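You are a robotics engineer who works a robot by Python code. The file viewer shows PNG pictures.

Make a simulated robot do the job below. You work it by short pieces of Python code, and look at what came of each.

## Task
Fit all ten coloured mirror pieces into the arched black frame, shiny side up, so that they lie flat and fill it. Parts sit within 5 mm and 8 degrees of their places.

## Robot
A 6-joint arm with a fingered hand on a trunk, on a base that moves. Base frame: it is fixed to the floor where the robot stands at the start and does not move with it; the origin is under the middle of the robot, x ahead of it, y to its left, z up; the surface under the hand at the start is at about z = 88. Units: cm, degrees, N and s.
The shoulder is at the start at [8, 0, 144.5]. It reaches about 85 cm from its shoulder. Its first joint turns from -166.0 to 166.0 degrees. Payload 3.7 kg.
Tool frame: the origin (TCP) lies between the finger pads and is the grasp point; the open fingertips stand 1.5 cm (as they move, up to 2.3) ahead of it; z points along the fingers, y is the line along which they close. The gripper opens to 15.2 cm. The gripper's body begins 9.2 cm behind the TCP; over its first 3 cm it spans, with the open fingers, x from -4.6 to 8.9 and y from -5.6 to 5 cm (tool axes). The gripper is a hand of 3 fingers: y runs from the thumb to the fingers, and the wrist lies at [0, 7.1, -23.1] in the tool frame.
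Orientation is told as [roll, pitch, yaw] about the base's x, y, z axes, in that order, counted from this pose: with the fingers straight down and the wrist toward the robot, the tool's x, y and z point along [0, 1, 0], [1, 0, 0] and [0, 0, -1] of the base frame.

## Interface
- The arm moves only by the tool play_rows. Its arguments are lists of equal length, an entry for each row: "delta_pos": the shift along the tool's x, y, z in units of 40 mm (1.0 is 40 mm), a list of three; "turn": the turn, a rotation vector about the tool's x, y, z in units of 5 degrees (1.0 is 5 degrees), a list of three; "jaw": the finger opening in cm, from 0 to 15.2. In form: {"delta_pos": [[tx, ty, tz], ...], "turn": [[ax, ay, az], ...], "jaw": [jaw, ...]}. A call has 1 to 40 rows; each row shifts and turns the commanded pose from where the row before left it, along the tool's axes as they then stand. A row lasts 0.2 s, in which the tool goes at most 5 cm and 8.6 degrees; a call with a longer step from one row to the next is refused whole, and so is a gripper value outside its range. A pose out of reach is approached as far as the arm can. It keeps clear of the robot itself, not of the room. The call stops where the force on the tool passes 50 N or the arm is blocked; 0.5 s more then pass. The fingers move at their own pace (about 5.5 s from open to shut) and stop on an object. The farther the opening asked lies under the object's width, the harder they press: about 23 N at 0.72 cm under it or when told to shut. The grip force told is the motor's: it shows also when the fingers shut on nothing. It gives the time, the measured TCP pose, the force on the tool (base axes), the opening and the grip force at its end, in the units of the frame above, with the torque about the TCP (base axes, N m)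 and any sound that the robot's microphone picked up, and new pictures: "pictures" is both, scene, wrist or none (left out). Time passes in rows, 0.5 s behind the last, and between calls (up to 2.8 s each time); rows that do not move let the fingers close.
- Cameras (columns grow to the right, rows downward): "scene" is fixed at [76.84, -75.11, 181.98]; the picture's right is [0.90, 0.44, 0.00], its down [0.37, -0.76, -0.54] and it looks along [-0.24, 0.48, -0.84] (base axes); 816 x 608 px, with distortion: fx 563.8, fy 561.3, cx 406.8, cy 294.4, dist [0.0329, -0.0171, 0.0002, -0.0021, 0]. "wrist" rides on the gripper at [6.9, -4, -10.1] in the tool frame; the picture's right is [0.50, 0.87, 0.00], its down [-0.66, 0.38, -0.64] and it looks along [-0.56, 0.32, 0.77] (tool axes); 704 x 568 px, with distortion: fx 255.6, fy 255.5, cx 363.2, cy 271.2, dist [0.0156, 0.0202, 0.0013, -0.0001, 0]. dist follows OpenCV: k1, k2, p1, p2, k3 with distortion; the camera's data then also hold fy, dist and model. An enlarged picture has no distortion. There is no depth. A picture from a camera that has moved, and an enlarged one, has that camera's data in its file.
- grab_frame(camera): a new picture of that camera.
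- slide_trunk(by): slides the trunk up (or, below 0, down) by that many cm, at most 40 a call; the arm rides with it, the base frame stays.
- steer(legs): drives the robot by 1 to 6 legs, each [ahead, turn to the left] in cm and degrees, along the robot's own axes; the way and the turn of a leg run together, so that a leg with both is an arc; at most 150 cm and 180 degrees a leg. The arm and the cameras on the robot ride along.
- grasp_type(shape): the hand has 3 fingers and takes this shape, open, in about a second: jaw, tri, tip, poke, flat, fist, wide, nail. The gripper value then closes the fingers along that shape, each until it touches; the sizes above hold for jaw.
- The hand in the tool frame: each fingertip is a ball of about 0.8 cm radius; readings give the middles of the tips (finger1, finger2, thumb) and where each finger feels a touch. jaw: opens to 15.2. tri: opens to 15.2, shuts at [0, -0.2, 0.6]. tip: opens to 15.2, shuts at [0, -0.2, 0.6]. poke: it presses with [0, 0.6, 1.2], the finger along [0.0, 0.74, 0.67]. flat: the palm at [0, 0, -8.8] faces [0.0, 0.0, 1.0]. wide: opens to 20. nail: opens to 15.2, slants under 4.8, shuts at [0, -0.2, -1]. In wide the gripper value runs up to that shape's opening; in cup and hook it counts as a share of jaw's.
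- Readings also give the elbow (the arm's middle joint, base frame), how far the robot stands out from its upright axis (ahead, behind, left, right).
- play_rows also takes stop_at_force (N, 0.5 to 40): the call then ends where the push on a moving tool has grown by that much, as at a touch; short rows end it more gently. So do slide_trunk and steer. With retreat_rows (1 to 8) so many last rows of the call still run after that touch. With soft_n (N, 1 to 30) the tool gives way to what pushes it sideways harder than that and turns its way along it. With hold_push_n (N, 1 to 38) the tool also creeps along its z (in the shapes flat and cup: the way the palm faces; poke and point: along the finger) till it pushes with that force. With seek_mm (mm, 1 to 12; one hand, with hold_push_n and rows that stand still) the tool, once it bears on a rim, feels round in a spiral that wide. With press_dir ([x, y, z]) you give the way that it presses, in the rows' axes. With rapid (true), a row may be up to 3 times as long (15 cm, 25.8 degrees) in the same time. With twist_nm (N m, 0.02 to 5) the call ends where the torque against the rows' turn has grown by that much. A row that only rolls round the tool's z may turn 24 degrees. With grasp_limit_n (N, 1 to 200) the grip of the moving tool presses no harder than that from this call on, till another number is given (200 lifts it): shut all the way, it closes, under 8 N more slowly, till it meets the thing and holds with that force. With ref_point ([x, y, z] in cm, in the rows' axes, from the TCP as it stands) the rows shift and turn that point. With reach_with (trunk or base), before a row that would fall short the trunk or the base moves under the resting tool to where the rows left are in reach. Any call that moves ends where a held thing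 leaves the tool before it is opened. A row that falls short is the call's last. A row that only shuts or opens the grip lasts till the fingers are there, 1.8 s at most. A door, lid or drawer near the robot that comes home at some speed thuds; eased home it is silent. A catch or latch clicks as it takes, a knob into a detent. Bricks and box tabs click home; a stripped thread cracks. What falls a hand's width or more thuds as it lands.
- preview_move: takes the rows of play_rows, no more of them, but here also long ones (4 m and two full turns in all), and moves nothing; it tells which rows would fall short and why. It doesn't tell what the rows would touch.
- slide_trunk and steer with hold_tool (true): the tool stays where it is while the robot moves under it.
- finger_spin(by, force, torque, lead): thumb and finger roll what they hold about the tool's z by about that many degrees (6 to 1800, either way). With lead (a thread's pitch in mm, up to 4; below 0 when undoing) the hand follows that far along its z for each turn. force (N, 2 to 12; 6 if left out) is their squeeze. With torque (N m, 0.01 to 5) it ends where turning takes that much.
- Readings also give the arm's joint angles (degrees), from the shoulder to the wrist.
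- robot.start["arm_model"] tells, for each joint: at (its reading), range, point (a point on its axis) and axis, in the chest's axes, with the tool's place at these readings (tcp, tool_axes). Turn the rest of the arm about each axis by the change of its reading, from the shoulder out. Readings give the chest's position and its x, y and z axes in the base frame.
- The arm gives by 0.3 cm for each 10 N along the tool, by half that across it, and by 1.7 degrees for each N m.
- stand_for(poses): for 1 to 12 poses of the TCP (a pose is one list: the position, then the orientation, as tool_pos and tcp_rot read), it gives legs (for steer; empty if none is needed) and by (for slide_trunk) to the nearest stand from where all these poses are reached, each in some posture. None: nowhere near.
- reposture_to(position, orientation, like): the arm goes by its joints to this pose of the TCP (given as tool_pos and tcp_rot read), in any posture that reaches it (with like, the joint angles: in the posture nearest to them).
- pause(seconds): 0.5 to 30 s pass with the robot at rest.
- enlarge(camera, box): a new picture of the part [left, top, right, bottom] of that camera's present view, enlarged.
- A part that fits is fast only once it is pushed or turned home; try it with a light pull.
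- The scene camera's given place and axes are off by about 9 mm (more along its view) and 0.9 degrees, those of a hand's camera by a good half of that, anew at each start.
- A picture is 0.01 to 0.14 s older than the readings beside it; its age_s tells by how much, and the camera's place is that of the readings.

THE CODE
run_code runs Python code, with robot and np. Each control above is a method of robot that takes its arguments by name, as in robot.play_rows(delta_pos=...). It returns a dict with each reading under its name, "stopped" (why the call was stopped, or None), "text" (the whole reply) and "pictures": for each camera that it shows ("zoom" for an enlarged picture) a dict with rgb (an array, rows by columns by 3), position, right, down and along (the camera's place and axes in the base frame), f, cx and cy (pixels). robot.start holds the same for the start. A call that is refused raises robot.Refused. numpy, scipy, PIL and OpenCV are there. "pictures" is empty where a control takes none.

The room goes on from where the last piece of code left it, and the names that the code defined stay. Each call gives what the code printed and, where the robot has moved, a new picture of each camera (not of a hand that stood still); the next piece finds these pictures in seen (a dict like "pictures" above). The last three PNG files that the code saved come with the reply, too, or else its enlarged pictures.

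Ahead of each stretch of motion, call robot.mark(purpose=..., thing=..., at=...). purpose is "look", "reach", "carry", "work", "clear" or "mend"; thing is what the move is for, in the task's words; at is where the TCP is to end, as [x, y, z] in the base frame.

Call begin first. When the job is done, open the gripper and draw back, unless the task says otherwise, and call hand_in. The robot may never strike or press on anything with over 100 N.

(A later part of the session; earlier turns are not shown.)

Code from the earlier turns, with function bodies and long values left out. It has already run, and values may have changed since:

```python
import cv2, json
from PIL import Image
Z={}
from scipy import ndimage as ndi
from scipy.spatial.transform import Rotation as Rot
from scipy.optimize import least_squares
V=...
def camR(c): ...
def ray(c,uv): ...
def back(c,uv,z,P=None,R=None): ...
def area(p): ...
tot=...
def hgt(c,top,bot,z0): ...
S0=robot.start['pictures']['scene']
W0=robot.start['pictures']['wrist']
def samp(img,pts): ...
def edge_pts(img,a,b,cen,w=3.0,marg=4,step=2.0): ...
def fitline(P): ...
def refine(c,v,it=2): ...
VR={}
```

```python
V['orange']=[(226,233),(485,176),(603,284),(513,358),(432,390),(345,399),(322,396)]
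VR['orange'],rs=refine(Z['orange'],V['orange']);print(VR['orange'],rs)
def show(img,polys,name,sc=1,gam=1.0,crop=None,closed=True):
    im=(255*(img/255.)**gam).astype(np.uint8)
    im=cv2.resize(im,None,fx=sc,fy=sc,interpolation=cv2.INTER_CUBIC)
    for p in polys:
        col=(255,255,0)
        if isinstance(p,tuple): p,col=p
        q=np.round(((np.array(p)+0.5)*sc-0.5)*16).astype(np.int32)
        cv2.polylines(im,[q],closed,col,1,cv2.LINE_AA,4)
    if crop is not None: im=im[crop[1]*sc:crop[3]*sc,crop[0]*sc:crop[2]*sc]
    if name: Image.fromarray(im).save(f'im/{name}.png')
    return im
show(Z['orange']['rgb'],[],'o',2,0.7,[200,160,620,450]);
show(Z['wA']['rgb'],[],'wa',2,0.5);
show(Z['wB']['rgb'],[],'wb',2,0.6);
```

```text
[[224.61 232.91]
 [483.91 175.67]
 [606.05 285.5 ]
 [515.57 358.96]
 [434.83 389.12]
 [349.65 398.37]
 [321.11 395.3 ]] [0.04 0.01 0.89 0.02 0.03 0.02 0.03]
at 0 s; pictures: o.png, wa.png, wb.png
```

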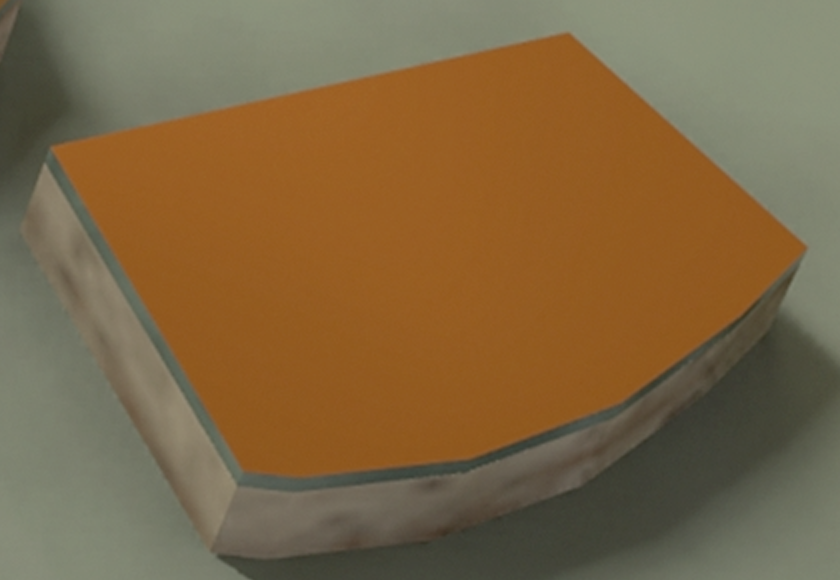

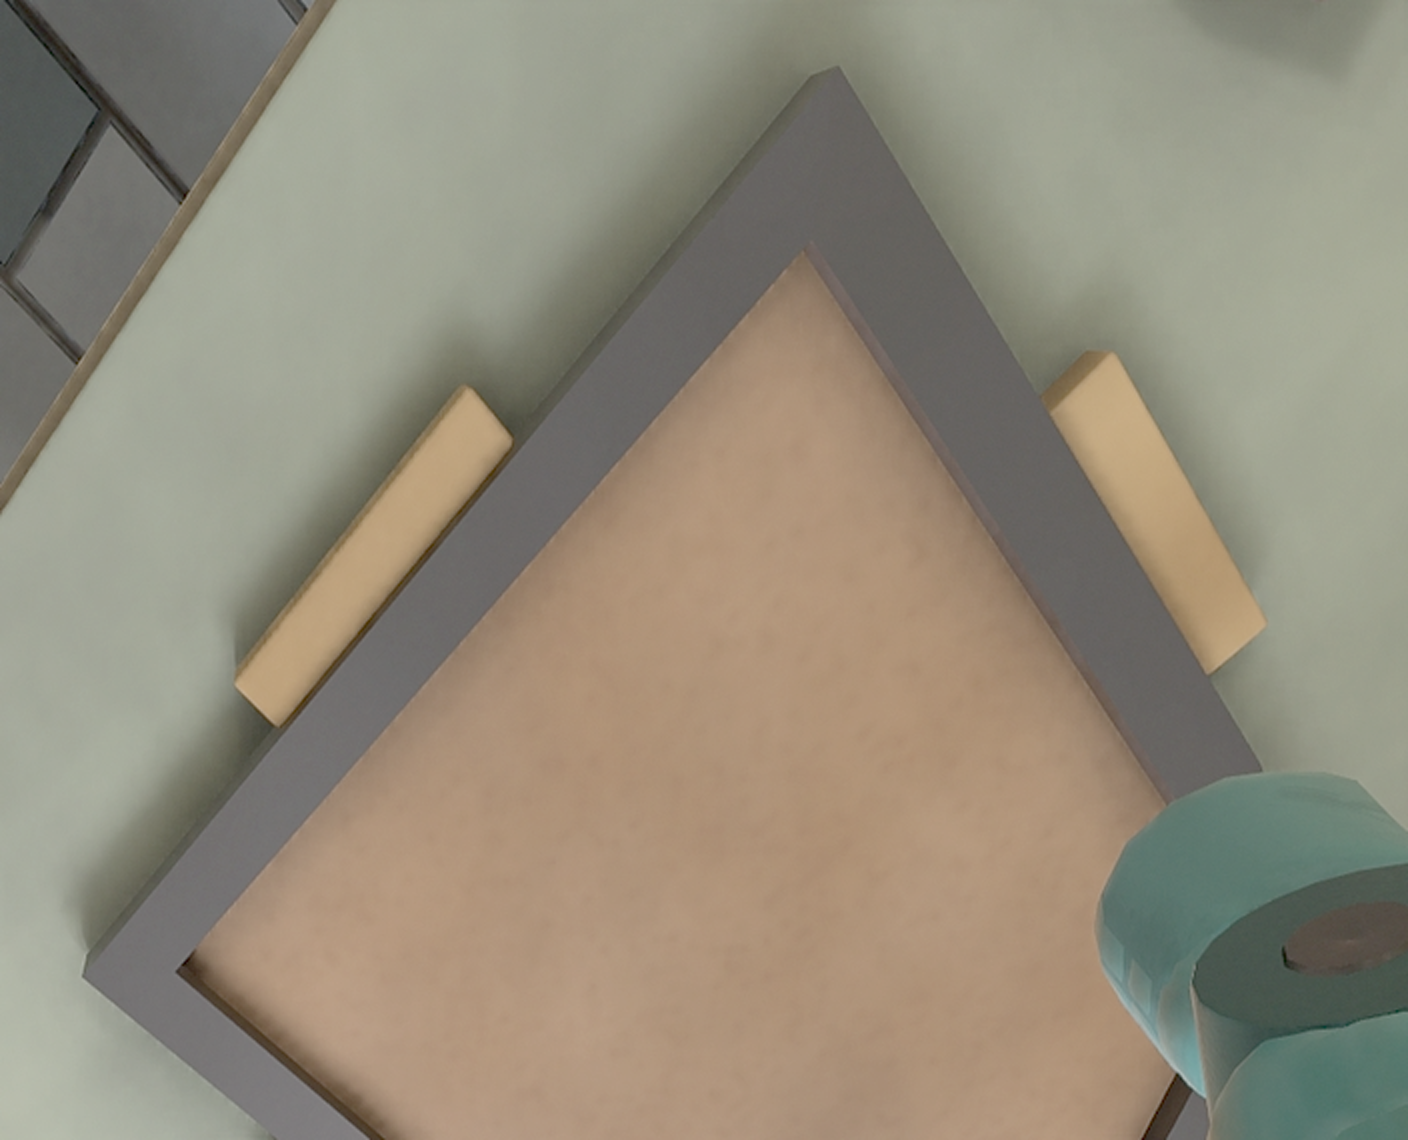

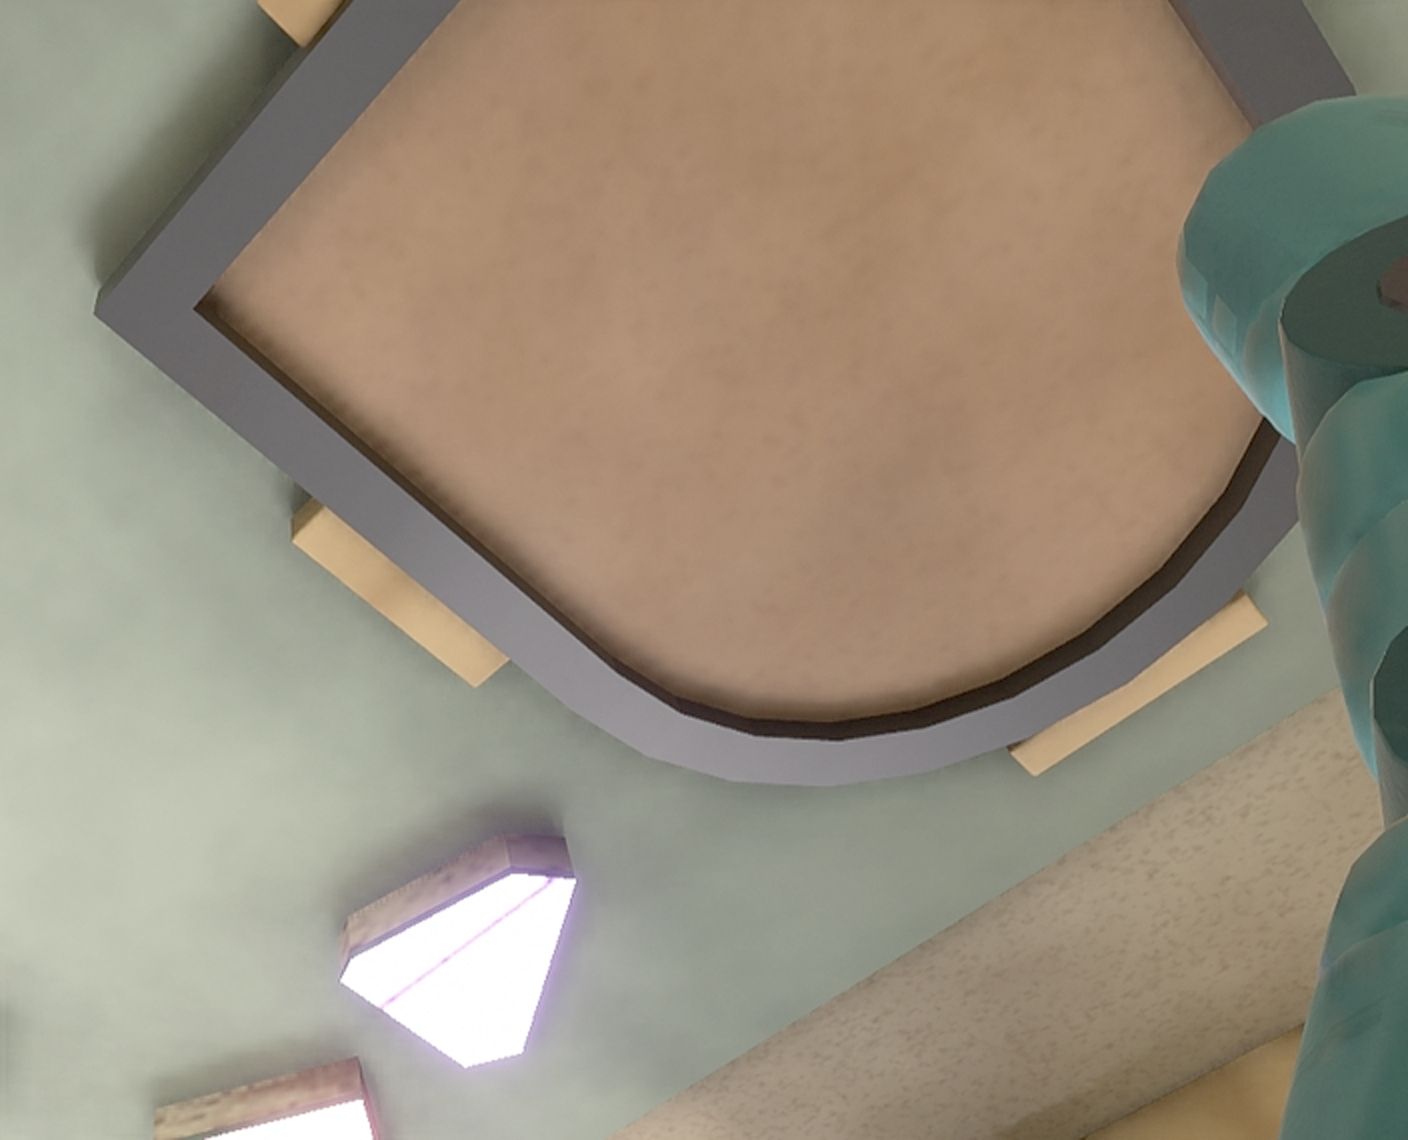

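```python
V['orange']=[(226,233),(485,176),(603,284),(572,319),(511,361),(435,389),(349,398),(322,396)]
VR['orange'],rs=refine(Z['orange'],V['orange']);print(VR['orange'],rs)
names=list(V)
# all polygons CCW in the world (reverse of picture order)
P0={k:back(Z[k],VR[k],89.7)[::-1,:2] for k in names}
def R2(a): return np.array([[np.cos(a),-np.sin(a)],[np.sin(a),np.cos(a)]])
def T2(p,t): return p@R2(t[2]).T+t[:2]
def arch(R,Ls,w=0):
    a=np.radians(np.arange(-90,91,15))
    p=np.r_[[[0,R],[0,-R]],np.c_[Ls+R*np.cos(a),R*np.sin(a)]]
    return offs(p,w) if w else p
def nrm(p):
    e=np.roll(p,-1,0)-p;e/=np.linalg.norm(e,axis=1)[:,None];return np.c_[e[:,1],-e[:,0]]
def offs(p,w):
    n=nrm(p);m=np.roll(n,1,0);return p+w*(n+m)/(1+(n*m).sum(1))[:,None]
def centroid(p):
    c=p[:,0]*np.roll(p[:,1],-1)-p[:,1]*np.roll(p[:,0],-1);return ((p+np.roll(p,-1,0))*c[:,None]).sum(0)/(3*c.sum())
C0={k:centroid(P0[k]) for k in names}
pairs=[('red',5,'brown',6),('brown',4,'orange',7),('orange',5,'pink',4),('pink',0,'blue',2),('blue',1,'yellow',4),('yellow',1,'green',2),('green',0,'teal',4),('teal',1,'red',7),
('purple',0,'teal',2),('purple',1,'red',6),('purple',2,'brown',5),('purple',3,'orange',6),('purple',4,'pink',3),('purple',5,'beige',2),('beige',0,'green',1),('beige',1,'teal',3),('beige',3,'pink',2),('beige',4,'yellow',2),('yellow',3,'pink',1)]
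def rigid(a,b):
    ca,cb=a.mean(0),b.mean(0);H=(a-ca).T@(b-cb);t=np.arctan2(H[0,1]-H[1,0],H[0,0]+H[1,1]);return np.r_[cb-R2(t)@ca,t]
def ed(p,i): return p[[i,(i+1)%len(p)]]
loc={k:P0[k]-C0[k] for k in names}
lay={'blue':rigid(ed(loc['blue'],0),np.array([[0.1,7.9],[0.1,1.7]]))}
for _ in range(5):
  for a,i,b,j in sorted(pairs,key=lambda q:-np.linalg.norm(np.diff(ed(loc[q[0]],q[1]),axis=0))):
    if np.linalg.norm(np.diff(ed(loc[a],i),axis=0))<3: continue
    for (a_,i_,b_,j_) in ((a,i,b,j),(b,j,a,i)):
        if a_ in lay and b_ not in lay: lay[b_]=rigid(ed(loc[b_],j_)[::-1],ed(T2(loc[a_],lay[a_]),i_))
COL={'teal':(30,110,85),'yellow':(190,150,20),'blue':(50,90,150),'pink':(200,110,110),'purple':(100,50,110),'red':(170,30,20),'beige':(200,190,150),'brown':(110,70,30),'orange':(220,110,20),'green':(60,160,50)}
def draw(polys,fr,name,circ=[],txt=True):
    im=np.full((760,900,3),255,np.uint8);f=lambda p:np.round((np.c_[p[:,0]+3,-p[:,1]+11.5]*33)*16).astype(np.int32)
    cv2.polylines(im,[f(fr)],True,(0,0,0),1,cv2.LINE_AA,4)
    for k,p in polys.items():
        cv2.fillPoly(im,[f(p)],COL[k],cv2.LINE_AA,4)
        if txt:
            m=(p+np.roll(p,-1,0))/2-0.4*nrm(p)
            for i,q in enumerate(f(m)//16): cv2.putText(im,str(i),(int(q[0])-5,int(q[1])+5),0,0.45,(255,255,255),1,cv2.LINE_AA)
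    for c in circ: cv2.circle(im,tuple(int(x) for x in f(np.array([c]))[0]),int(0.8*33*16),(0,0,0),2,cv2.LINE_AA,4)
    if name: Image.fromarray(im).save(f'im/{name}.png')
    return im
draw({k:T2(loc[k],lay[k]) for k in names},arch(8,13.3),'lay');
```

```text
[[224.61 232.91]
 [483.91 175.67]
 [604.04 283.69]
 [568.47 318.46]
 [510.22 360.98]
 [434.89 389.1 ]
 [349.8  398.37]
 [321.09 395.27]] [0.04 0.01 0.04 0.03 0.02 0.03 0.02 0.03]
at 0 s; pictures: lay.png
```

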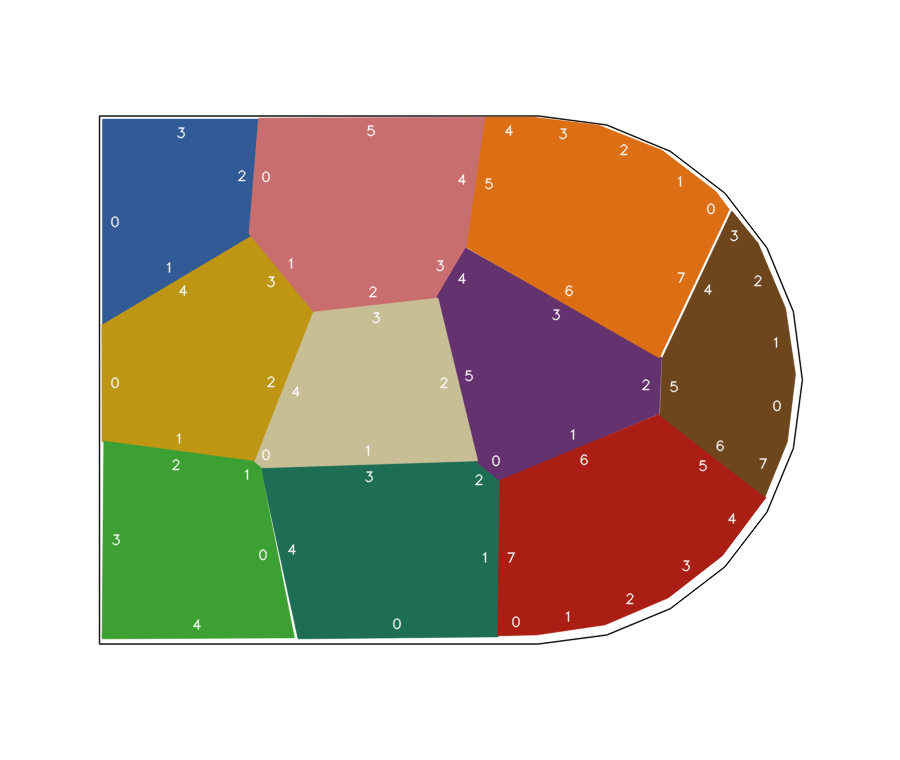

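```python
walls=[('blue',0,0),('yellow',0,0),('green',3,0),('green',4,1),('teal',0,1),('red',0,1),('red',1,2),('red',2,3),('red',3,4),('red',4,5),('brown',7,6),('brown',0,7),('brown',1,8),('brown',2,9),('brown',3,10),('orange',0,10),('orange',1,11),('orange',2,12),('orange',3,13),('orange',4,14),('pink',5,14),('blue',3,14)]
def orth(R):
    u,s,vt=np.linalg.svd(R);return u@vt
M={'sc':np.zeros(6),'wc':np.zeros(6),'zt':np.array([88.]),'th':np.array([1.7]),'hr':np.array([1.2]),'hf':np.array([0.4]),
   'fr':np.array([51.98,-26.65,np.radians(-11.7)]),'fd':np.array([8,13.3,1.4]),'gap':np.array([0.1,0.1]),'ins':np.array([0.])}
for k in names:
    M['s_'+k]=loc[k].copy(); M['l_'+k]=lay[k].copy()
POSE0={k:np.r_[C0[k],0] for k in names}
def campose(c,M):
    R=orth(camR(c));P=np.array(c['position'],float)
    if c['cam']=='scene':
        return P+R@M['sc'][3:],R@Rot.from_rotvec(M['sc'][:3]).as_matrix()
    P,R=P+R@M['wc'][3:],R@Rot.from_rotvec(M['wc'][:3]).as_matrix()
    n=M.get('n_'+c.get('st',''))
    if n is not None:
        dR=Rot.from_rotvec(n[:3]).as_matrix();P=c['tcp']+dR@(P-c['tcp'])+n[3:];R=dR@R
    return P,R
def proj(c,X,M_=None,PR=None):
    P,R=PR if PR is not None else campose(c,M_ or M);q=(X-P)@R;n=q[:,:2]/q[:,2:]
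    if 'dist' in c:
        k1,k2,p1,p2,k3=c['dist'];r2=(n**2).sum(1);x,y=n.T;s=1+k1*r2+k2*r2**2
        return np.c_[(x*s+2*p1*x*y+p2*(r2+2*x*x))*c['f']+c['cx'],(y*s+p1*(r2+2*y*y)+2*p2*x*y)*c['fy']+c['cy']]
    return n*c['f']+[c['cx'],c['cy']]
def z3(p,z): return np.c_[p,np.full(len(p),float(z))]
def geo(key,M):
    zt=M['zt'][0]
    if key[0]=='F':
        R,Ls,w=M['fd'];o=key[1]
        p=arch(R,Ls,w if o in('out','base') else 0)
        return z3(T2(p,M['fr']),zt+{'in':M['hr'][0],'out':M['hr'][0],'floor':M['hf'][0],'base':0}[o])
    k,lev,st=key
    p=M['s_'+k]
    if lev=='bot': p=offs(p,-M['ins'][0])
    h=M['th'][0] if lev=='top' else 0
    if st=='0': return z3(T2(p,POSE0[k]),zt+h)
    q=M['p_'+k+'_'+st]
    if len(q)==3: return z3(T2(p,q),zt+h+(0 if st[0]=='t' else M['hf'][0]))
    return z3(p@R2(q[2]).T,h)@Rot.from_rotvec([q[4],q[5],0]).as_matrix().T+[q[0],q[1],q[3]]
for k in Z: Z[k]['cam']='wrist' if k[0]=='w' else 'scene'
for k in ('wA','wB','wC'): Z[k]['st']='s0';Z[k]['tcp']=np.array(robot.start['tool_pos'])
S0['cam']='scene';W0['cam']='wrist'
M['n_s0']=np.zeros(6)
PT=[]
for k in names: PT.append((k,(k,'top','0'),np.arange(len(VR[k])),VR[k][::-1],1.0))
def addpt(c,k,idx,uv,s=1.0): PT.append((c,(k,'top','0'),len(V[k])-1-np.array(idx),np.array(uv,float)-0.5,s))
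addpt('wC','yellow',range(5),[(320,194),(368,220),(363,279),(281,283),(257,243)])
addpt('wC','teal',[1,2,3,4],[(97,234),(115,235),(186,279),(122,321)])
addpt('wC','blue',range(4),[(336,328),(378,352),(368,399),(290,362)])
addpt('wC','purple',range(6),[(659,137),(693,140),(664,235),(633,242),(565,195),(571,182)])
addpt('wC','pink',[0,5],[(577,260),(463,290)])
def addf(c,o,idx,uv,s=1.0): PT.append((c,('F',o),np.array(idx),np.array(uv,float)-0.5,s))
addf('fA','in',[0,1],[(461,84),(113,465)]);addf('fA','out',[0,1],[(451,28),(41,474)]);addf('fA','base',[1],[(43,494)]);addf('fA','floor',[0],[(460,99)])
addf('fB','in',range(13,1,-1),[(610,70),(652,126),(676,192),(682,262),(668,328),(636,388),(586,436),(522,470),(447,489),(368,488),(293,467),(222,430)],2)
addf('wA','in',[0,1],[(406,120.5),(88,485.5)]);addf('wA','out',[0,1],[(419,33),(41,487)]);addf('wA','base',[0],[(406,37)])
addf('wB','in',[3,4,5],[(340,356),(378,368),(420,370)],2)
LN=[]
def tiling(M):
    Q={k:T2(M['s_'+k],M['l_'+k]) for k in names};N={k:nrm(Q[k]) for k in names};r=[]
    for a,i,b,j in pairs:
        ea,eb=ed(Q[a],i),ed(Q[b],j)
        r+=list((eb-ea[0])@N[a][i]-M['gap'][0])
    F=arch(*M['fd'][:2]);NF=nrm(F)
    for a,i,j in walls: r+=list(-(ed(Q[a],i)-F[j])@NF[j]-M['gap'][1])
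    return np.array(r)
def resid(M,PT,LN,tile=True,prior=True,split=False):
    cc={};gc={};pc={};r=[]
    def G(c,key):
        if (c,key) not in pc:
            ck='scene' if Z[c]['cam']=='scene' else Z[c]['st']
            if ck not in cc: cc[ck]=campose(Z[c],M)
            if key not in gc: gc[key]=geo(key,M)
            pc[c,key]=proj(Z[c],gc[key],PR=cc[ck])
        return pc[c,key]
    for c,key,idx,uv,s in PT: r.append(((G(c,key)[idx]-uv)/s).ravel())
    for c,key,idx,uv,s in LN:
        q=G(c,key);a=q[idx];t=q[(idx+1)%len(q)]-a;t/=np.linalg.norm(t,axis=1)[:,None];d=uv-a
        r.append((d[:,0]*t[:,1]-d[:,1]*t[:,0])/s)
    if split: return r
    if tile: r.append(tiling(M)/0.01)
    if prior:
        r+=[M['sc'][:3]/np.radians(0.6),M['sc'][3:]/[.5,.5,.9],M['wc'][:3]/np.radians(0.35),M['wc'][3:]/[.3,.3,.5],(M['zt']-88)/0.5,M['ins']/0.1]
        for k in M:
            if k[:2]=='n_': r+=[M[k][:3]/np.radians(0.08),M[k][3:]/0.04]
        r+=[f(M) for f in EXTRA]
    return np.concatenate(r)
EXTRA=[]
def solve(keys,PT,LN,extra=None,**kw):
    sh=[M[k].shape for k in keys];ix=np.cumsum([0]+[M[k].size for k in keys])
    def un(x):
        N=dict(M)
        for i,k in enumerate(keys): N[k]=x[ix[i]:ix[i+1]].reshape(sh[i])
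        return N
    def fn(x):
        N=un(x);r=resid(N,PT,LN,**kw)
        return r if extra is None else np.r_[r,extra(N)]
    s=least_squares(fn,np.concatenate([M[k].ravel() for k in keys]),loss='soft_l1',x_scale='jac',max_nfev=40)
    M.update(un(s.x));sd=np.sqrt(np.diag(np.linalg.pinv(s.jac.T@s.jac)))
    return s,{k:sd[ix[i]:ix[i+1]] for i,k in enumerate(keys)}
def report(s,sd):
    print('cost',s.cost,len(s.fun))
    with np.printoptions(precision=3):
        for k in ('sc','wc'): print(k,np.degrees(M[k][:3]),M[k][3:],'sd',np.degrees(sd[k][:3]),sd[k][3:])
        for k in ('zt','th','hr','hf','fr','fd','gap','ins'):
            if k in sd: print(k,M[k],'sd',sd[k])
import time;t=time.time()
s,sd=solve([k for k in M if k not in('th','ins')],PT,LN);report(s,sd);print(time.time()-t,np.abs(tiling(M)).max())
```

```text
cost 18.608175442855373 316
sc [-0.011  0.812  0.019] [0.614 0.059 0.029] sd [0.115 0.223 0.314] [0.537 0.349 0.813]
wc [0.268 0.077 0.327] [-0.237 -0.057  0.026] sd [0.151 0.239 0.294] [0.402 0.279 0.352]
zt [88.167] sd [0.373]
hr [1.269] sd [0.047]
hf [0.472] sd [0.079]
fr [ 53.981 -25.891  -0.21 ] sd [0.389 0.351 0.006]
fd [ 7.976 13.263  1.418] sd [0.075 0.123 0.02 ]
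gap [0.084 0.061] sd [0.032 0.039]
7.094756364822388 0.0044375923514894874
at 0 s; pictures: none, as the robot has not moved
```

```python
a=robot.enlarge(camera='scene',box=[312,215,372,260])['pictures']['zoom']
b=robot.enlarge(camera='scene',box=[395,215,455,260])['pictures']['zoom']
c=robot.enlarge(camera='scene',box=[355,285,415,330])['pictures']['zoom']
d=robot.enlarge(camera='scene',box=[300,130,500,330])['pictures']['zoom']
e=robot.enlarge(camera='wrist',box=[310,325,430,422])['pictures']['zoom']
f=robot.enlarge(camera='scene',box=[190,220,420,400])['pictures']['zoom']
g=lambda x:show(x['rgb'],[],None,1,0.7)
Image.fromarray(np.r_[np.c_['1',g(a),g(b)],np.c_['1',g(c),cv2.resize(g(e),(816,g(c).shape[0]))]]).save('im/tips.png')
Image.fromarray(g(d)).save('im/hand.png');Image.fromarray(g(f)).save('im/base.png')
Z['tipA'],Z['tipB'],Z['tipC'],Z['base']=a,b,c,f
for k in ('tipA','tipB','tipC','base'): Z[k]['cam']='scene'
RT0=np.array([[0,1,0],[1,0,0],[0,0,-1.]]).T
def toolR(rpy): return Rot.from_euler('xyz',rpy,degrees=True).as_matrix()@RT0
tips=np.array(robot.start['tool_pos'])+np.array(robot.start['fingertips'])@toolR(robot.start['tcp_rot']).T
print(tips,[proj(Z[k],tips) for k in ('tipA','tipB','tipC')],a['f'])
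```

```text
[[ 56.01 -22.88 108.92]
 [ 56.09 -37.48 108.86]
 [ 43.47 -30.2  108.86]] [array([[1489.35,  401.71],
       [ 944.32, 1336.7 ],
       [ 289.39,  468.98]]), array([[ 378.25,  402.81],
       [-166.78, 1337.8 ],
       [-821.71,  470.08]]), array([[ 913.46, -538.06],
       [ 369.43,  395.2 ],
       [-284.3 , -470.92]])] 7557.8
at 0 s; pictures: tips.png, hand.png, base.png
```

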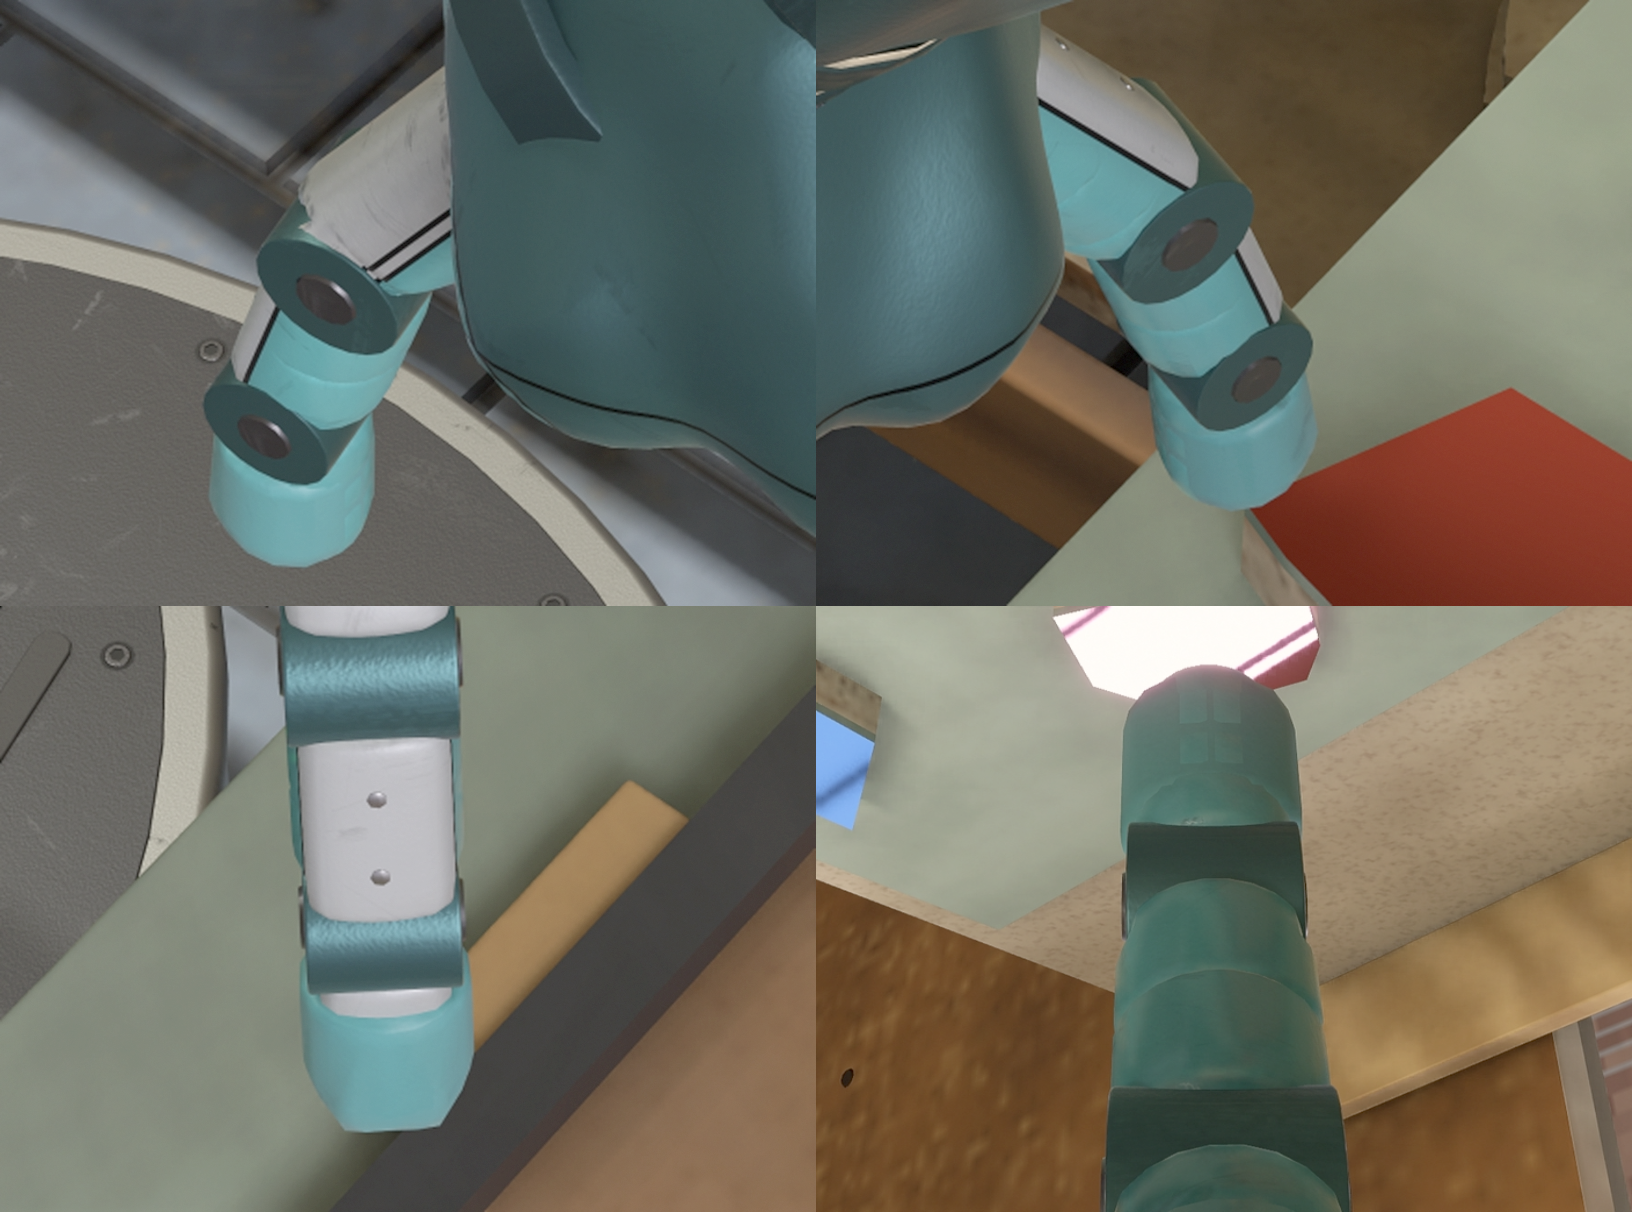

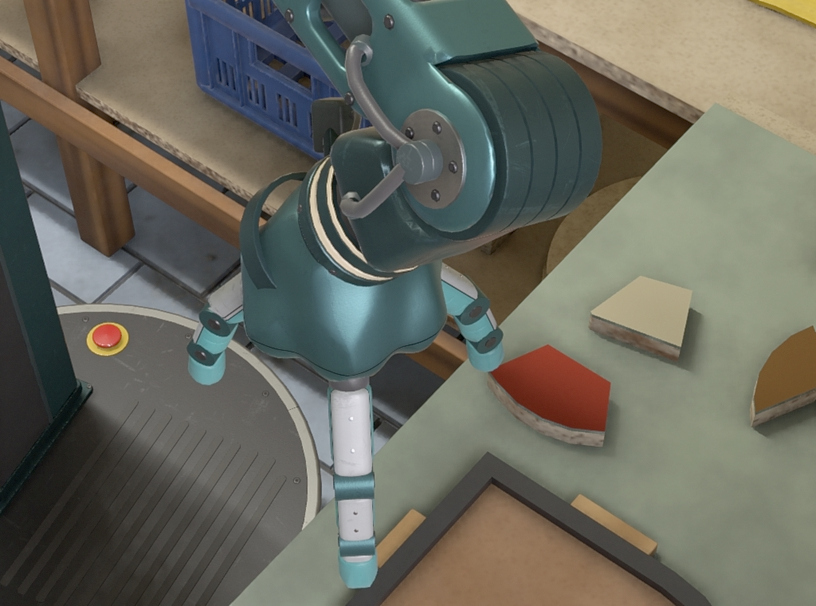

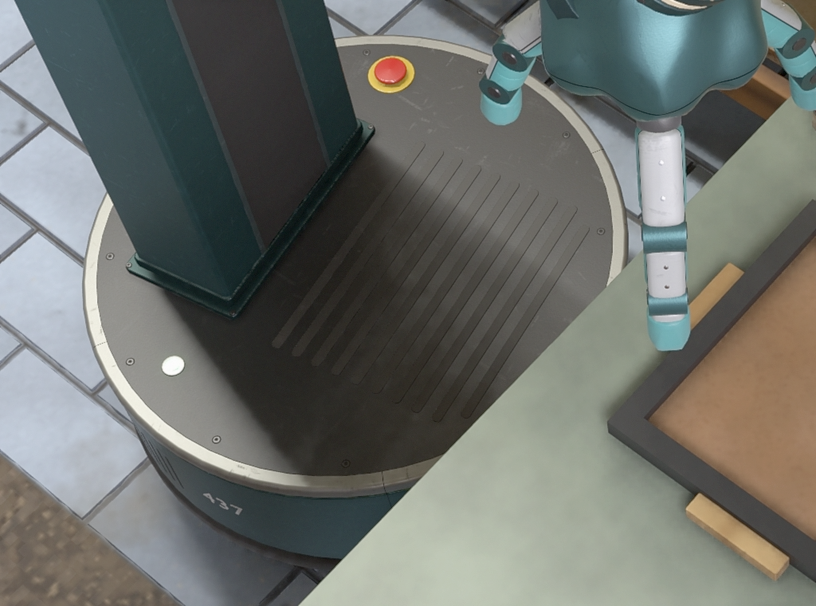

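```python
def backM(c,uv,z):
    P,R=campose(c,M);return back(c,uv,z,P,R)
pts=[(83,290),(108,190),(360,36),(470,52),(590,125),(622,240),(440,468),(330,496),(200,462),(110,372)]
for h in (20,25,30,35):
    p=backM(Z['base'],pts,h)[:,:2];A=np.c_[2*p,np.ones(len(p))];x=np.linalg.lstsq(A,(p**2).sum(1),rcond=None)[0];print(h,x[:2],np.sqrt(x[2]+x[:2]@x[:2]),np.linalg.norm(p-x[:2],axis=1))
RB=0.85
def sdist(p,q):
    # signed distance of points q to convex polygon p, nearest edge, place along it
    q=np.atleast_2d(q);e=np.roll(p,-1,0)-p;L=np.linalg.norm(e,axis=1);t=e/L[:,None]
    d=q[:,None]-p[None];s=(d*t).sum(-1);sc=np.clip(s,0,L);v=d-sc[...,None]*t;D=np.linalg.norm(v,axis=-1)
    i=D.argmin(1);ins=((d*nrm(p)).sum(-1)<0).all(1);a=np.arange(len(q))
    return np.where(ins,-1,1)*D[a,i],i,sc[a,i],v[a,i]/(D[a,i][:,None]+1e-9)
def grasp(p,phi):
    u=np.array([[np.cos(a),np.sin(a)] for a in np.radians(phi+np.array([0,120,240]))])
    s=least_squares(lambda x:sdist(p,x[:2]+x[2]*u)[0]-RB,np.r_[centroid(p),4.5])
    x=s.x;tp=x[:2]+x[2]*u;d,i,sc,n=sdist(p,tp)
    ang=np.degrees(np.arctan2(u[:,0]*n[:,1]-u[:,1]*n[:,0],(u*n).sum(1)))
    N=nrm(p);sharp=p[(N*np.roll(N,1,0)).sum(1)<np.cos(np.radians(25))]
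    cp=tp-RB*n;mg=np.linalg.norm(cp[:,None]-sharp[None],axis=-1).min(1)
    return dict(phi=phi,c=x[:2],r=x[2],tips=tp,edges=i,ang=ang,mg=mg)
LAY={k:T2(M['s_'+k],M['l_'+k]) for k in names}
GR={}
for k in names:
    GR[k]=[grasp(LAY[k],ph) for ph in range(0,120,5)]
    print(k,'rot',round((np.degrees(M['l_'+k][2]+M['fr'][2])+180)%360-180,1),'at',centroid(T2(M['s_'+k],POSE0[k])))
    for g_ in GR[k]:
        if np.abs(g_['ang']).max()<33 and g_['mg'].min()>0.35:
            over=[[j for j in names if j!=k and sdist(LAY[j],g_['c']+(t-g_['c'])*(1+0.15/g_['r']))[0][0]<1.25] for t in g_['tips']]
            print('   ',g_['phi'],'r %.2f'%g_['r'],'off %.1f'%np.linalg.norm(g_['c']-centroid(LAY[k])),g_['edges'],g_['ang'].round(),g_['mg'].round(1),over)
```

```text
20 [-1.57  1.67] 27.180293820798525 [27.26 27.26 27.37 26.85 27.62 26.82 26.94 27.75 27.17 26.75]
25 [ 0.87 -0.69] 26.3410018116462 [26.42 26.42 26.53 26.02 26.76 25.99 26.11 26.89 26.33 25.92]
30 [ 3.31 -3.05] 25.501709802493874 [25.58 25.58 25.68 25.19 25.91 25.17 25.27 26.04 25.49 25.1 ]
35 [ 5.75 -5.42] 24.662417793341554 [24.74 24.73 24.84 24.36 25.06 24.34 24.44 25.18 24.65 24.27]
teal rot -80.2 at [ 46.02 -66.43]
    0 r 3.97 off 0.2 [1 3 0] [ -1. -29.  30.] [2.1 2.1 1. ] [['red'], ['beige'], []]
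    60 r 4.02 off 0.2 [3 4 0] [ 31.  12. -30.] [0.8 2.4 1.4] [['purple', 'beige'], ['green'], []]
yellow rot -53.7 at [ 55.14 -58.13]
    0 r 3.61 off 0.4 [2 4 1] [-22.   1.  22.] [1.6 1.9 1.3] [['beige'], ['blue'], ['green']]
    5 r 3.62 off 0.3 [2 4 1] [-27.  -4.  17.] [1.2 1.8 1.7] [['beige'], ['blue'], ['green']]
    10 r 3.66 off 0.3 [2 4 1] [-32.  -9.  12.] [0.7 1.6 2.2] [['pink', 'beige'], ['blue'], ['green']]
    110 r 3.67 off 0.7 [4 1 2] [ 11.  32. -12.] [2.1 0.4 2.4] [['blue'], ['green'], ['beige']]
    115 r 3.62 off 0.6 [4 1 2] [  6.  27. -17.] [2.  0.9 2. ] [['blue'], ['green'], ['beige']]
blue rot -86.9 at [ 60.35 -67.8 ]
    60 r 3.23 off 0.6 [3 0 1] [30. -0.  1.] [0.8 1.9 1.1] [[], [], ['yellow']]
    65 r 3.19 off 0.5 [3 0 1] [25. -5. -4.] [1.1 2.3 0.9] [[], [], ['yellow', 'pink']]
    70 r 3.17 off 0.4 [3 0 1] [ 20. -10.  -9.] [1.4 2.7 0.7] [[], [], ['yellow', 'pink']]
    75 r 3.18 off 0.3 [3 0 1] [ 15. -15. -14.] [1.7 3.  0.5] [[], [], ['yellow', 'pink']]
pink rot -63.0 at [ 67.68 -56.73]
    85 r 3.93 off 0.4 [5 1 3] [ 5. 14.  4.] [3.3 0.9 0.7] [[], ['yellow', 'blue'], ['purple', 'beige', 'orange']]
    90 r 3.90 off 0.4 [5 1 3] [ 0.  9. -1.] [3.2 1.3 1. ] [[], ['yellow'], ['purple', 'orange']]
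    95 r 3.90 off 0.4 [5 1 3] [-5.  4. -6.] [2.9 1.4 1.4] [[], ['yellow'], ['purple', 'orange']]
    100 r 3.93 off 0.4 [5 1 3] [-10.  -1. -11.] [2.6 1.1 1.8] [[], ['yellow'], ['purple', 'orange']]
    105 r 3.97 off 0.4 [5 1 4] [-15.  -6.   6.] [2.3 0.8 1.8] [[], ['yellow', 'beige'], ['purple', 'orange']]
    110 r 4.01 off 0.3 [5 1 4] [-20. -11.   1.] [1.9 0.5 2.2] [[], ['yellow', 'beige'], ['purple', 'orange']]
purple rot 23.9 at [ 67.69 -46.23]
    40 r 3.51 off 0.4 [3 5 1] [20. 33. 12.] [2.  1.1 1.3] [['orange'], ['pink', 'beige'], ['red']]
    45 r 3.41 off 0.3 [3 5 1] [15. 28.  7.] [2.3 1.4 1.7] [['orange'], ['beige'], ['red']]
    50 r 3.33 off 0.3 [3 5 1] [10. 23.  2.] [2.5 1.8 2. ] [['orange'], ['beige'], ['red']]
    55 r 3.29 off 0.3 [3 5 1] [ 5. 18. -3.] [2.7 2.1 2.3] [['orange'], ['beige'], ['red']]
    60 r 3.26 off 0.3 [3 5 1] [-0. 13. -8.] [3.  2.4 2.5] [['orange'], ['beige'], ['red']]
    65 r 3.27 off 0.3 [3 5 1] [ -5.   8. -13.] [3.2 2.4 2.2] [['orange'], ['beige'], ['red']]
    70 r 3.30 off 0.4 [3 5 1] [-10.   3. -18.] [3.4 2.1 1.9] [['orange'], ['beige'], ['red']]
    75 r 3.35 off 0.4 [3 5 1] [-15.  -2. -23.] [3.2 1.8 1.5] [['orange'], ['beige'], ['red']]
    80 r 3.44 off 0.5 [3 5 1] [-20.  -7. -28.] [2.9 1.4 1.2] [['orange'], ['teal', 'beige'], ['red']]
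    85 r 3.56 off 0.5 [3 5 1] [-25. -12. -33.] [2.7 1.  0.8] [['orange'], ['teal', 'beige'], ['red', 'brown']]
red rot 22.0 at [ 56.62 -10.  ]
    20 r 4.02 off 1.1 [5 6 2] [ 31. -28.  33.] [0.4 1.9 3.6] [['brown'], ['purple'], []]
    25 r 4.02 off 0.9 [5 6 2] [ 26. -33.  28.] [1.  1.3 3.6] [['brown'], ['purple'], []]
    80 r 3.95 off 0.6 [6 7 3] [ 32. -21. -12.] [1.1 1.8 3.9] [['purple'], ['teal'], []]
    85 r 3.94 off 0.8 [6 7 3] [ 27. -26. -17.] [1.7 1.2 3.8] [['purple'], ['teal'], []]
    90 r 3.96 off 1.1 [6 7 3] [ 22. -31. -22.] [2.2 0.6 3.8] [['purple'], ['teal'], []]
beige rot -11.3 at [59.69 -0.91]
    25 r 3.39 off 0.4 [2 4 1] [-12.  13.   6.] [1.3 0.5 3.1] [['purple'], ['yellow', 'pink'], ['teal']]
    30 r 3.39 off 0.4 [2 4 1] [-17.   8.   1.] [1.  0.7 3. ] [['purple'], ['yellow', 'pink'], ['teal']]
    35 r 3.42 off 0.5 [2 4 1] [-22.   3.  -4.] [0.7 1.  2.7] [['pink', 'purple'], ['yellow'], ['teal']]
    40 r 3.47 off 0.5 [2 4 1] [-27.  -2.  -9.] [0.4 1.2 2.3] [['pink', 'purple'], ['yellow'], ['teal']]
brown rot -179.6 at [70.3  -1.46]
    5 r 3.06 off 0.5 [1 4 6] [  2.  29. -14.] [4.  3.2 1.4] [[], ['orange'], ['red']]
    10 r 3.04 off 0.6 [1 4 6] [ -3.  24. -19.] [4.1 3.1 1.8] [[], ['orange'], ['red']]
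    15 r 3.05 off 0.7 [1 4 6] [ -8.  19. -24.] [4.2 2.8 1.8] [[], ['purple', 'orange'], ['red']]
    20 r 3.07 off 0.9 [1 4 6] [-13.  14. -29.] [4.3 2.4 1.5] [[], ['purple', 'orange'], ['red']]
orange rot 96.7 at [78.4  -2.19]
    30 r 4.11 off 0.9 [1 5 6] [ 22.  21. -30.] [2.4 0.8 2.6] [[], ['pink'], ['purple']]
    90 r 3.97 off 0.5 [2 6 7] [-17.  30.   4.] [3.4 1.5 2.4] [[], ['purple'], ['brown']]
    95 r 3.93 off 0.5 [3 6 7] [-13.  25.  -1.] [3.3 1.8 2. ] [[], ['purple'], ['brown']]
    100 r 3.92 off 0.6 [3 6 7] [-18.  20.  -6.] [3.1 2.2 1.5] [[], ['purple'], ['brown']]
    105 r 3.93 off 0.6 [3 6 7] [-23.  15. -11.] [2.8 2.5 1. ] [[], ['purple'], ['brown']]
    110 r 3.98 off 0.7 [3 6 7] [-28.  10. -16.] [2.5 2.9 0.6] [[], ['purple'], ['brown']]
green rot 70.0 at [71.2  12.18]
    30 r 3.78 off 0.3 [0 3 4] [-18.  30.  -0.] [0.5 1.1 2.4] [['teal', 'beige'], [], []]
at 0 s; pictures: none, as the robot has not moved
```

```python
AM=robot.start['arm_model']
AX=np.array(AM['axis']);AP=np.array(AM['point']);AQ=np.array(AM['at']);AR=np.array(AM['range'])
for i in (0,1,3,4,5,6): AX[i]/=np.linalg.norm(AX[i])
TR0=orth(np.array(AM['tool_axes']).T);TP0=np.array(AM['tcp'])
def rot(ax,a):
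    K=np.array([[0,-ax[2],ax[1]],[ax[2],0,-ax[0]],[-ax[1],ax[0],0]]);a=np.radians(a);return np.eye(3)+np.sin(a)*K+(1-np.cos(a))*K@K
def fk(q):
    R=TR0.copy();p=TP0.copy()
    for i in (6,5,4,3,1,0):
        r=rot(AX[i],q[i]-AQ[i]);p=AP[i]+r@(p-AP[i]);R=r@R
    return p,R
WT=TR0.T@(AP[5]-TP0);print(WT)
pz,RZ=fk([0,90,0,0,0,0,0]);print(pz,RZ)
L1=np.linalg.norm(AP[3]-AP[1]);L2=np.linalg.norm(AP[5]-AP[3])
e1=np.degrees(np.arcsin((AP[3]-AP[1])[2]/L1))-AQ[1];e2=np.degrees(np.arcsin((AP[5]-AP[3])[2]/L2))-AQ[1]-AQ[3]
def ikv(P,R,st):
    # P (n,3), R (n,3,3); st = x,y,heading,chest z
    B=rot([0,0,1],st[2]);w=(P+R@WT-[st[0],st[1],0])@B-[7.99,0.02,0];w[:,2]-=st[3]
    az=np.degrees(np.arctan2(w[:,1],w[:,0]));d=np.linalg.norm(w,axis=1);el=np.degrees(np.arcsin(w[:,2]/d))
    b=np.degrees(np.arccos(np.clip((d*d-L1*L1-L2*L2)/(2*L1*L2),-1,1)))
    a1=el-np.degrees(np.arctan2(L2*np.sin(np.radians(b)),L1+L2*np.cos(np.radians(b))))
    q1=a1-e1;q3=a1+b-e2-q1
    F=Rot.from_euler('ZY',np.c_[az,-(q1+q3-90)],degrees=True).as_matrix()
    Wm=F.transpose(0,2,1)@B.T@R@RZ.T
    e=Rot.from_matrix(Wm).as_euler('XYX',degrees=True)
    return np.c_[-az,q1,0*az,q3,e[:,0],-e[:,1],e[:,2]],d
st0=[0.03,-0.08,0,144.45]
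print(ikv(np.array([robot.start['tool_pos']]),toolR([0,0.07,0])[None],st0))
def margin(q,d):
    m=np.minimum(q-AR[:,0],AR[:,1]-q)[:,[0,1,4,5,6]].min(1);return np.minimum(m,(60.3-d)*4)
def Ryaw(y): return Rot.from_euler('z',np.atleast_1d(y)[:,None],degrees=True).as_matrix()@RT0
PHI={'teal':0,'yellow':0,'blue':65,'pink':93,'purple':62,'red':83,'beige':30,'brown':12,'orange':100,'green':30}
def ends(k,phi=None,pose=None):
    g=grasp(T2(M['s_'+k],M['l_'+k]),PHI[k] if phi is None else phi)
    l=M['l_'+k];cl=R2(-l[2])@(g['c']-l[:2]);pose=POSE0[k] if pose is None else pose
    # thumb points along yaw+180
    return T2(cl,pose),g['phi']-np.degrees(l[2]-pose[2])-180,T2(g['c'],M['fr']),g['phi']+np.degrees(M['fr'][2])-180,g
EN={k:ends(k) for k in names}
wrap=lambda a:(a+180)%360-180
CAND={}
for k in names:
    a,ya,b,yb,_=EN[k];CAND[k]=[]
    for j in range(3):
        d0=wrap(yb-ya)
        for dy in ([d0] if abs(d0)<150 else [d0,d0-360*np.sign(d0)]):
            s=np.r_[0,np.linspace(0,1,13),1];P=np.c_[a+s[:,None]*(b-a),np.r_[90.2,np.full(13,94.5),90.7]];y0=wrap(ya+120*j)
            CAND[k].append((y0,dy,P,Ryaw(y0+dy*s)))
def pm(P,R,st):
    q,d=ikv(P,R,st)
    if np.abs(np.diff(q[:,[4,6]],axis=0)).max()>100: return -30
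    return margin(q,d).min()
def evalst(st): return {k:max((pm(P,R,st),y0,dy) for y0,dy,P,R in CAND[k]) for k in names}
res=[]
for sx in range(14,32,2):
  for sy in range(-34,-12,2):
    es={z:evalst([sx-8,sy,0,z]) for z in (126,130,134,138,142,146)}
    one=max((min(v[0] for v in e.values()),z) for z,e in es.items())
    per={k:max((e[k][0],z) for z,e in es.items()) for k in names}
    res.append((min(v[0] for v in per.values()),one,sx,sy,per))
res.sort(key=lambda r:-r[0])
for r in res[:8]: print(round(r[0],1),np.round(r[1],1),r[2:4],{k:(round(v[0]),v[1]) for k,v in r[4].items()})
res.sort(key=lambda r:-r[1][0])
for r in res[:6]: print(np.round(r[1],1),r[2:4],{k:tuple(int(round(x)) for x in v) for k,v in evalst([r[2]-8,r[3],0,r[1][1]]).items()})
```

```text
[  0.01   7.07 -23.06]
[90.51  0.02  9.42] [[-0.   -0.64  0.77]
 [ 1.    0.    0.  ]
 [-0.    0.77  0.64]]
(array([[  30.65,   67.19,   -0.  ,   26.35,  -24.23, -126.87,  -39.49]]), array([60.35]))
-23.6 [-30 146] (20, -22) {'teal': (-5, 138), 'yellow': (-12, 146), 'blue': (-24, 146), 'pink': (-19, 146), 'purple': (20, 138), 'red': (15, 142), 'beige': (0, 146), 'brown': (-7, 134), 'orange': (-21, 134), 'green': (-22, 146)}
-23.7 [-30 146] (20, -24) {'teal': (-8, 142), 'yellow': (-13, 146), 'blue': (-24, 146), 'pink': (-16, 146), 'purple': (20, 138), 'red': (15, 142), 'beige': (0, 146), 'brown': (-7, 134), 'orange': (-22, 134), 'green': (-22, 146)}
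-24.7 [-30 146] (20, -20) {'teal': (-7, 134), 'yellow': (-10, 146), 'blue': (-25, 146), 'pink': (-21, 142), 'purple': (16, 138), 'red': (13, 142), 'beige': (0, 146), 'brown': (-9, 138), 'orange': (-19, 134), 'green': (-22, 146)}
-25.0 [-30 146] (18, -22) {'teal': (-7, 134), 'yellow': (-10, 146), 'blue': (-25, 146), 'pink': (-18, 142), 'purple': (16, 134), 'red': (12, 138), 'beige': (0, 146), 'brown': (-11, 130), 'orange': (-23, 126), 'green': (-25, 146)}
-25.3 [-30 146] (22, -28) {'teal': (-23, 146), 'yellow': (-17, 146), 'blue': (-25, 138), 'pink': (-17, 146), 'purple': (27, 142), 'red': (17, 146), 'beige': (-3, 146), 'brown': (-7, 138), 'orange': (-24, 134), 'green': (-24, 146)}
-25.6 [-29.3 146. ] (24, -26) {'teal': (-24, 146), 'yellow': (-18, 146), 'blue': (-26, 138), 'pink': (-21, 146), 'purple': (24, 142), 'red': (17, 146), 'beige': (-6, 146), 'brown': (-6, 142), 'orange': (-22, 138), 'green': (-25, 146)}
-25.8 [-30 146] (18, -26) {'teal': (-15, 146), 'yellow': (-12, 146), 'blue': (-21, 146), 'pink': (-18, 142), 'purple': (21, 138), 'red': (14, 142), 'beige': (-4, 142), 'brown': (-11, 130), 'orange': (-24, 126), 'green': (-26, 142)}
-25.9 [-30 146] (20, -26) {'teal': (-18, 146), 'yellow': (-14, 146), 'blue': (-24, 146), 'pink': (-13, 146), 'purple': (21, 138), 'red': (16, 142), 'beige': (-3, 146), 'brown': (-7, 134), 'orange': (-24, 134), 'green': (-26, 146)}
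[-28. 146.] (26, -30) {'teal': (-28, 8, -80), 'yellow': (-22, 102, -54), 'blue': (-24, -40, -87), 'pink': (-22, -36, -63), 'purple': (32, -154, 24), 'red': (10, -131, 22), 'beige': (-8, 89, -11), 'brown': (-2, -120, 180), 'orange': (-27, -69, 97), 'green': (-24, -112, 70)}
[-28.2 146. ] (24, -22) {'teal': (-13, -112, -80), 'yellow': (-15, 102, -54), 'blue': (-28, 80, -87), 'pink': (-20, 84, -63), 'purple': (14, -154, 24), 'red': (15, -131, 22), 'beige': (-5, 89, -11), 'brown': (-7, -120, 180), 'orange': (-26, -69, 97), 'green': (-26, -112, 70)}
[-28.2 146. ] (24, -16) {'teal': (-23, 8, -80), 'yellow': (-9, 102, -54), 'blue': (-28, 80, -87), 'pink': (-19, 84, -63), 'purple': (3, 86, 24), 'red': (10, -131, 22), 'beige': (-1, -151, -11), 'brown': (-7, -120, 180), 'orange': (-22, -69, 97), 'green': (-26, -112, 70)}
[-28.3 146. ] (24, -24) {'teal': (-7, -112, -80), 'yellow': (-16, 102, -54), 'blue': (-28, 80, -87), 'pink': (-20, 84, -63), 'purple': (18, -154, 24), 'red': (16, -131, 22), 'beige': (-6, 89, -11), 'brown': (-7, -120, 180), 'orange': (-27, -69, 97), 'green': (-25, -112, 70)}
[-28.4 146. ] (24, -20) {'teal': (-19, 8, -80), 'yellow': (-13, 102, -54), 'blue': (-28, 80, -87), 'pink': (-19, 84, -63), 'purple': (10, -154, 24), 'red': (15, -131, 22), 'beige': (-5, 89, -11), 'brown': (-6, -120, 180), 'orange': (-24, -69, 97), 'green': (-26, -112, 70)}
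[-28.4 146. ] (24, -18) {'teal': (-17, 8, -80), 'yellow': (-5, -138, -54), 'blue': (-28, 80, -87), 'pink': (-18, 84, -63), 'purple': (6, -154, 24), 'red': (13, -131, 22), 'beige': (-4, -151, -11), 'brown': (-7, -120, 180), 'orange': (-23, -69, 97), 'green': (-26, -112, 70)}
at 0 s; pictures: none, as the robot has not moved
```

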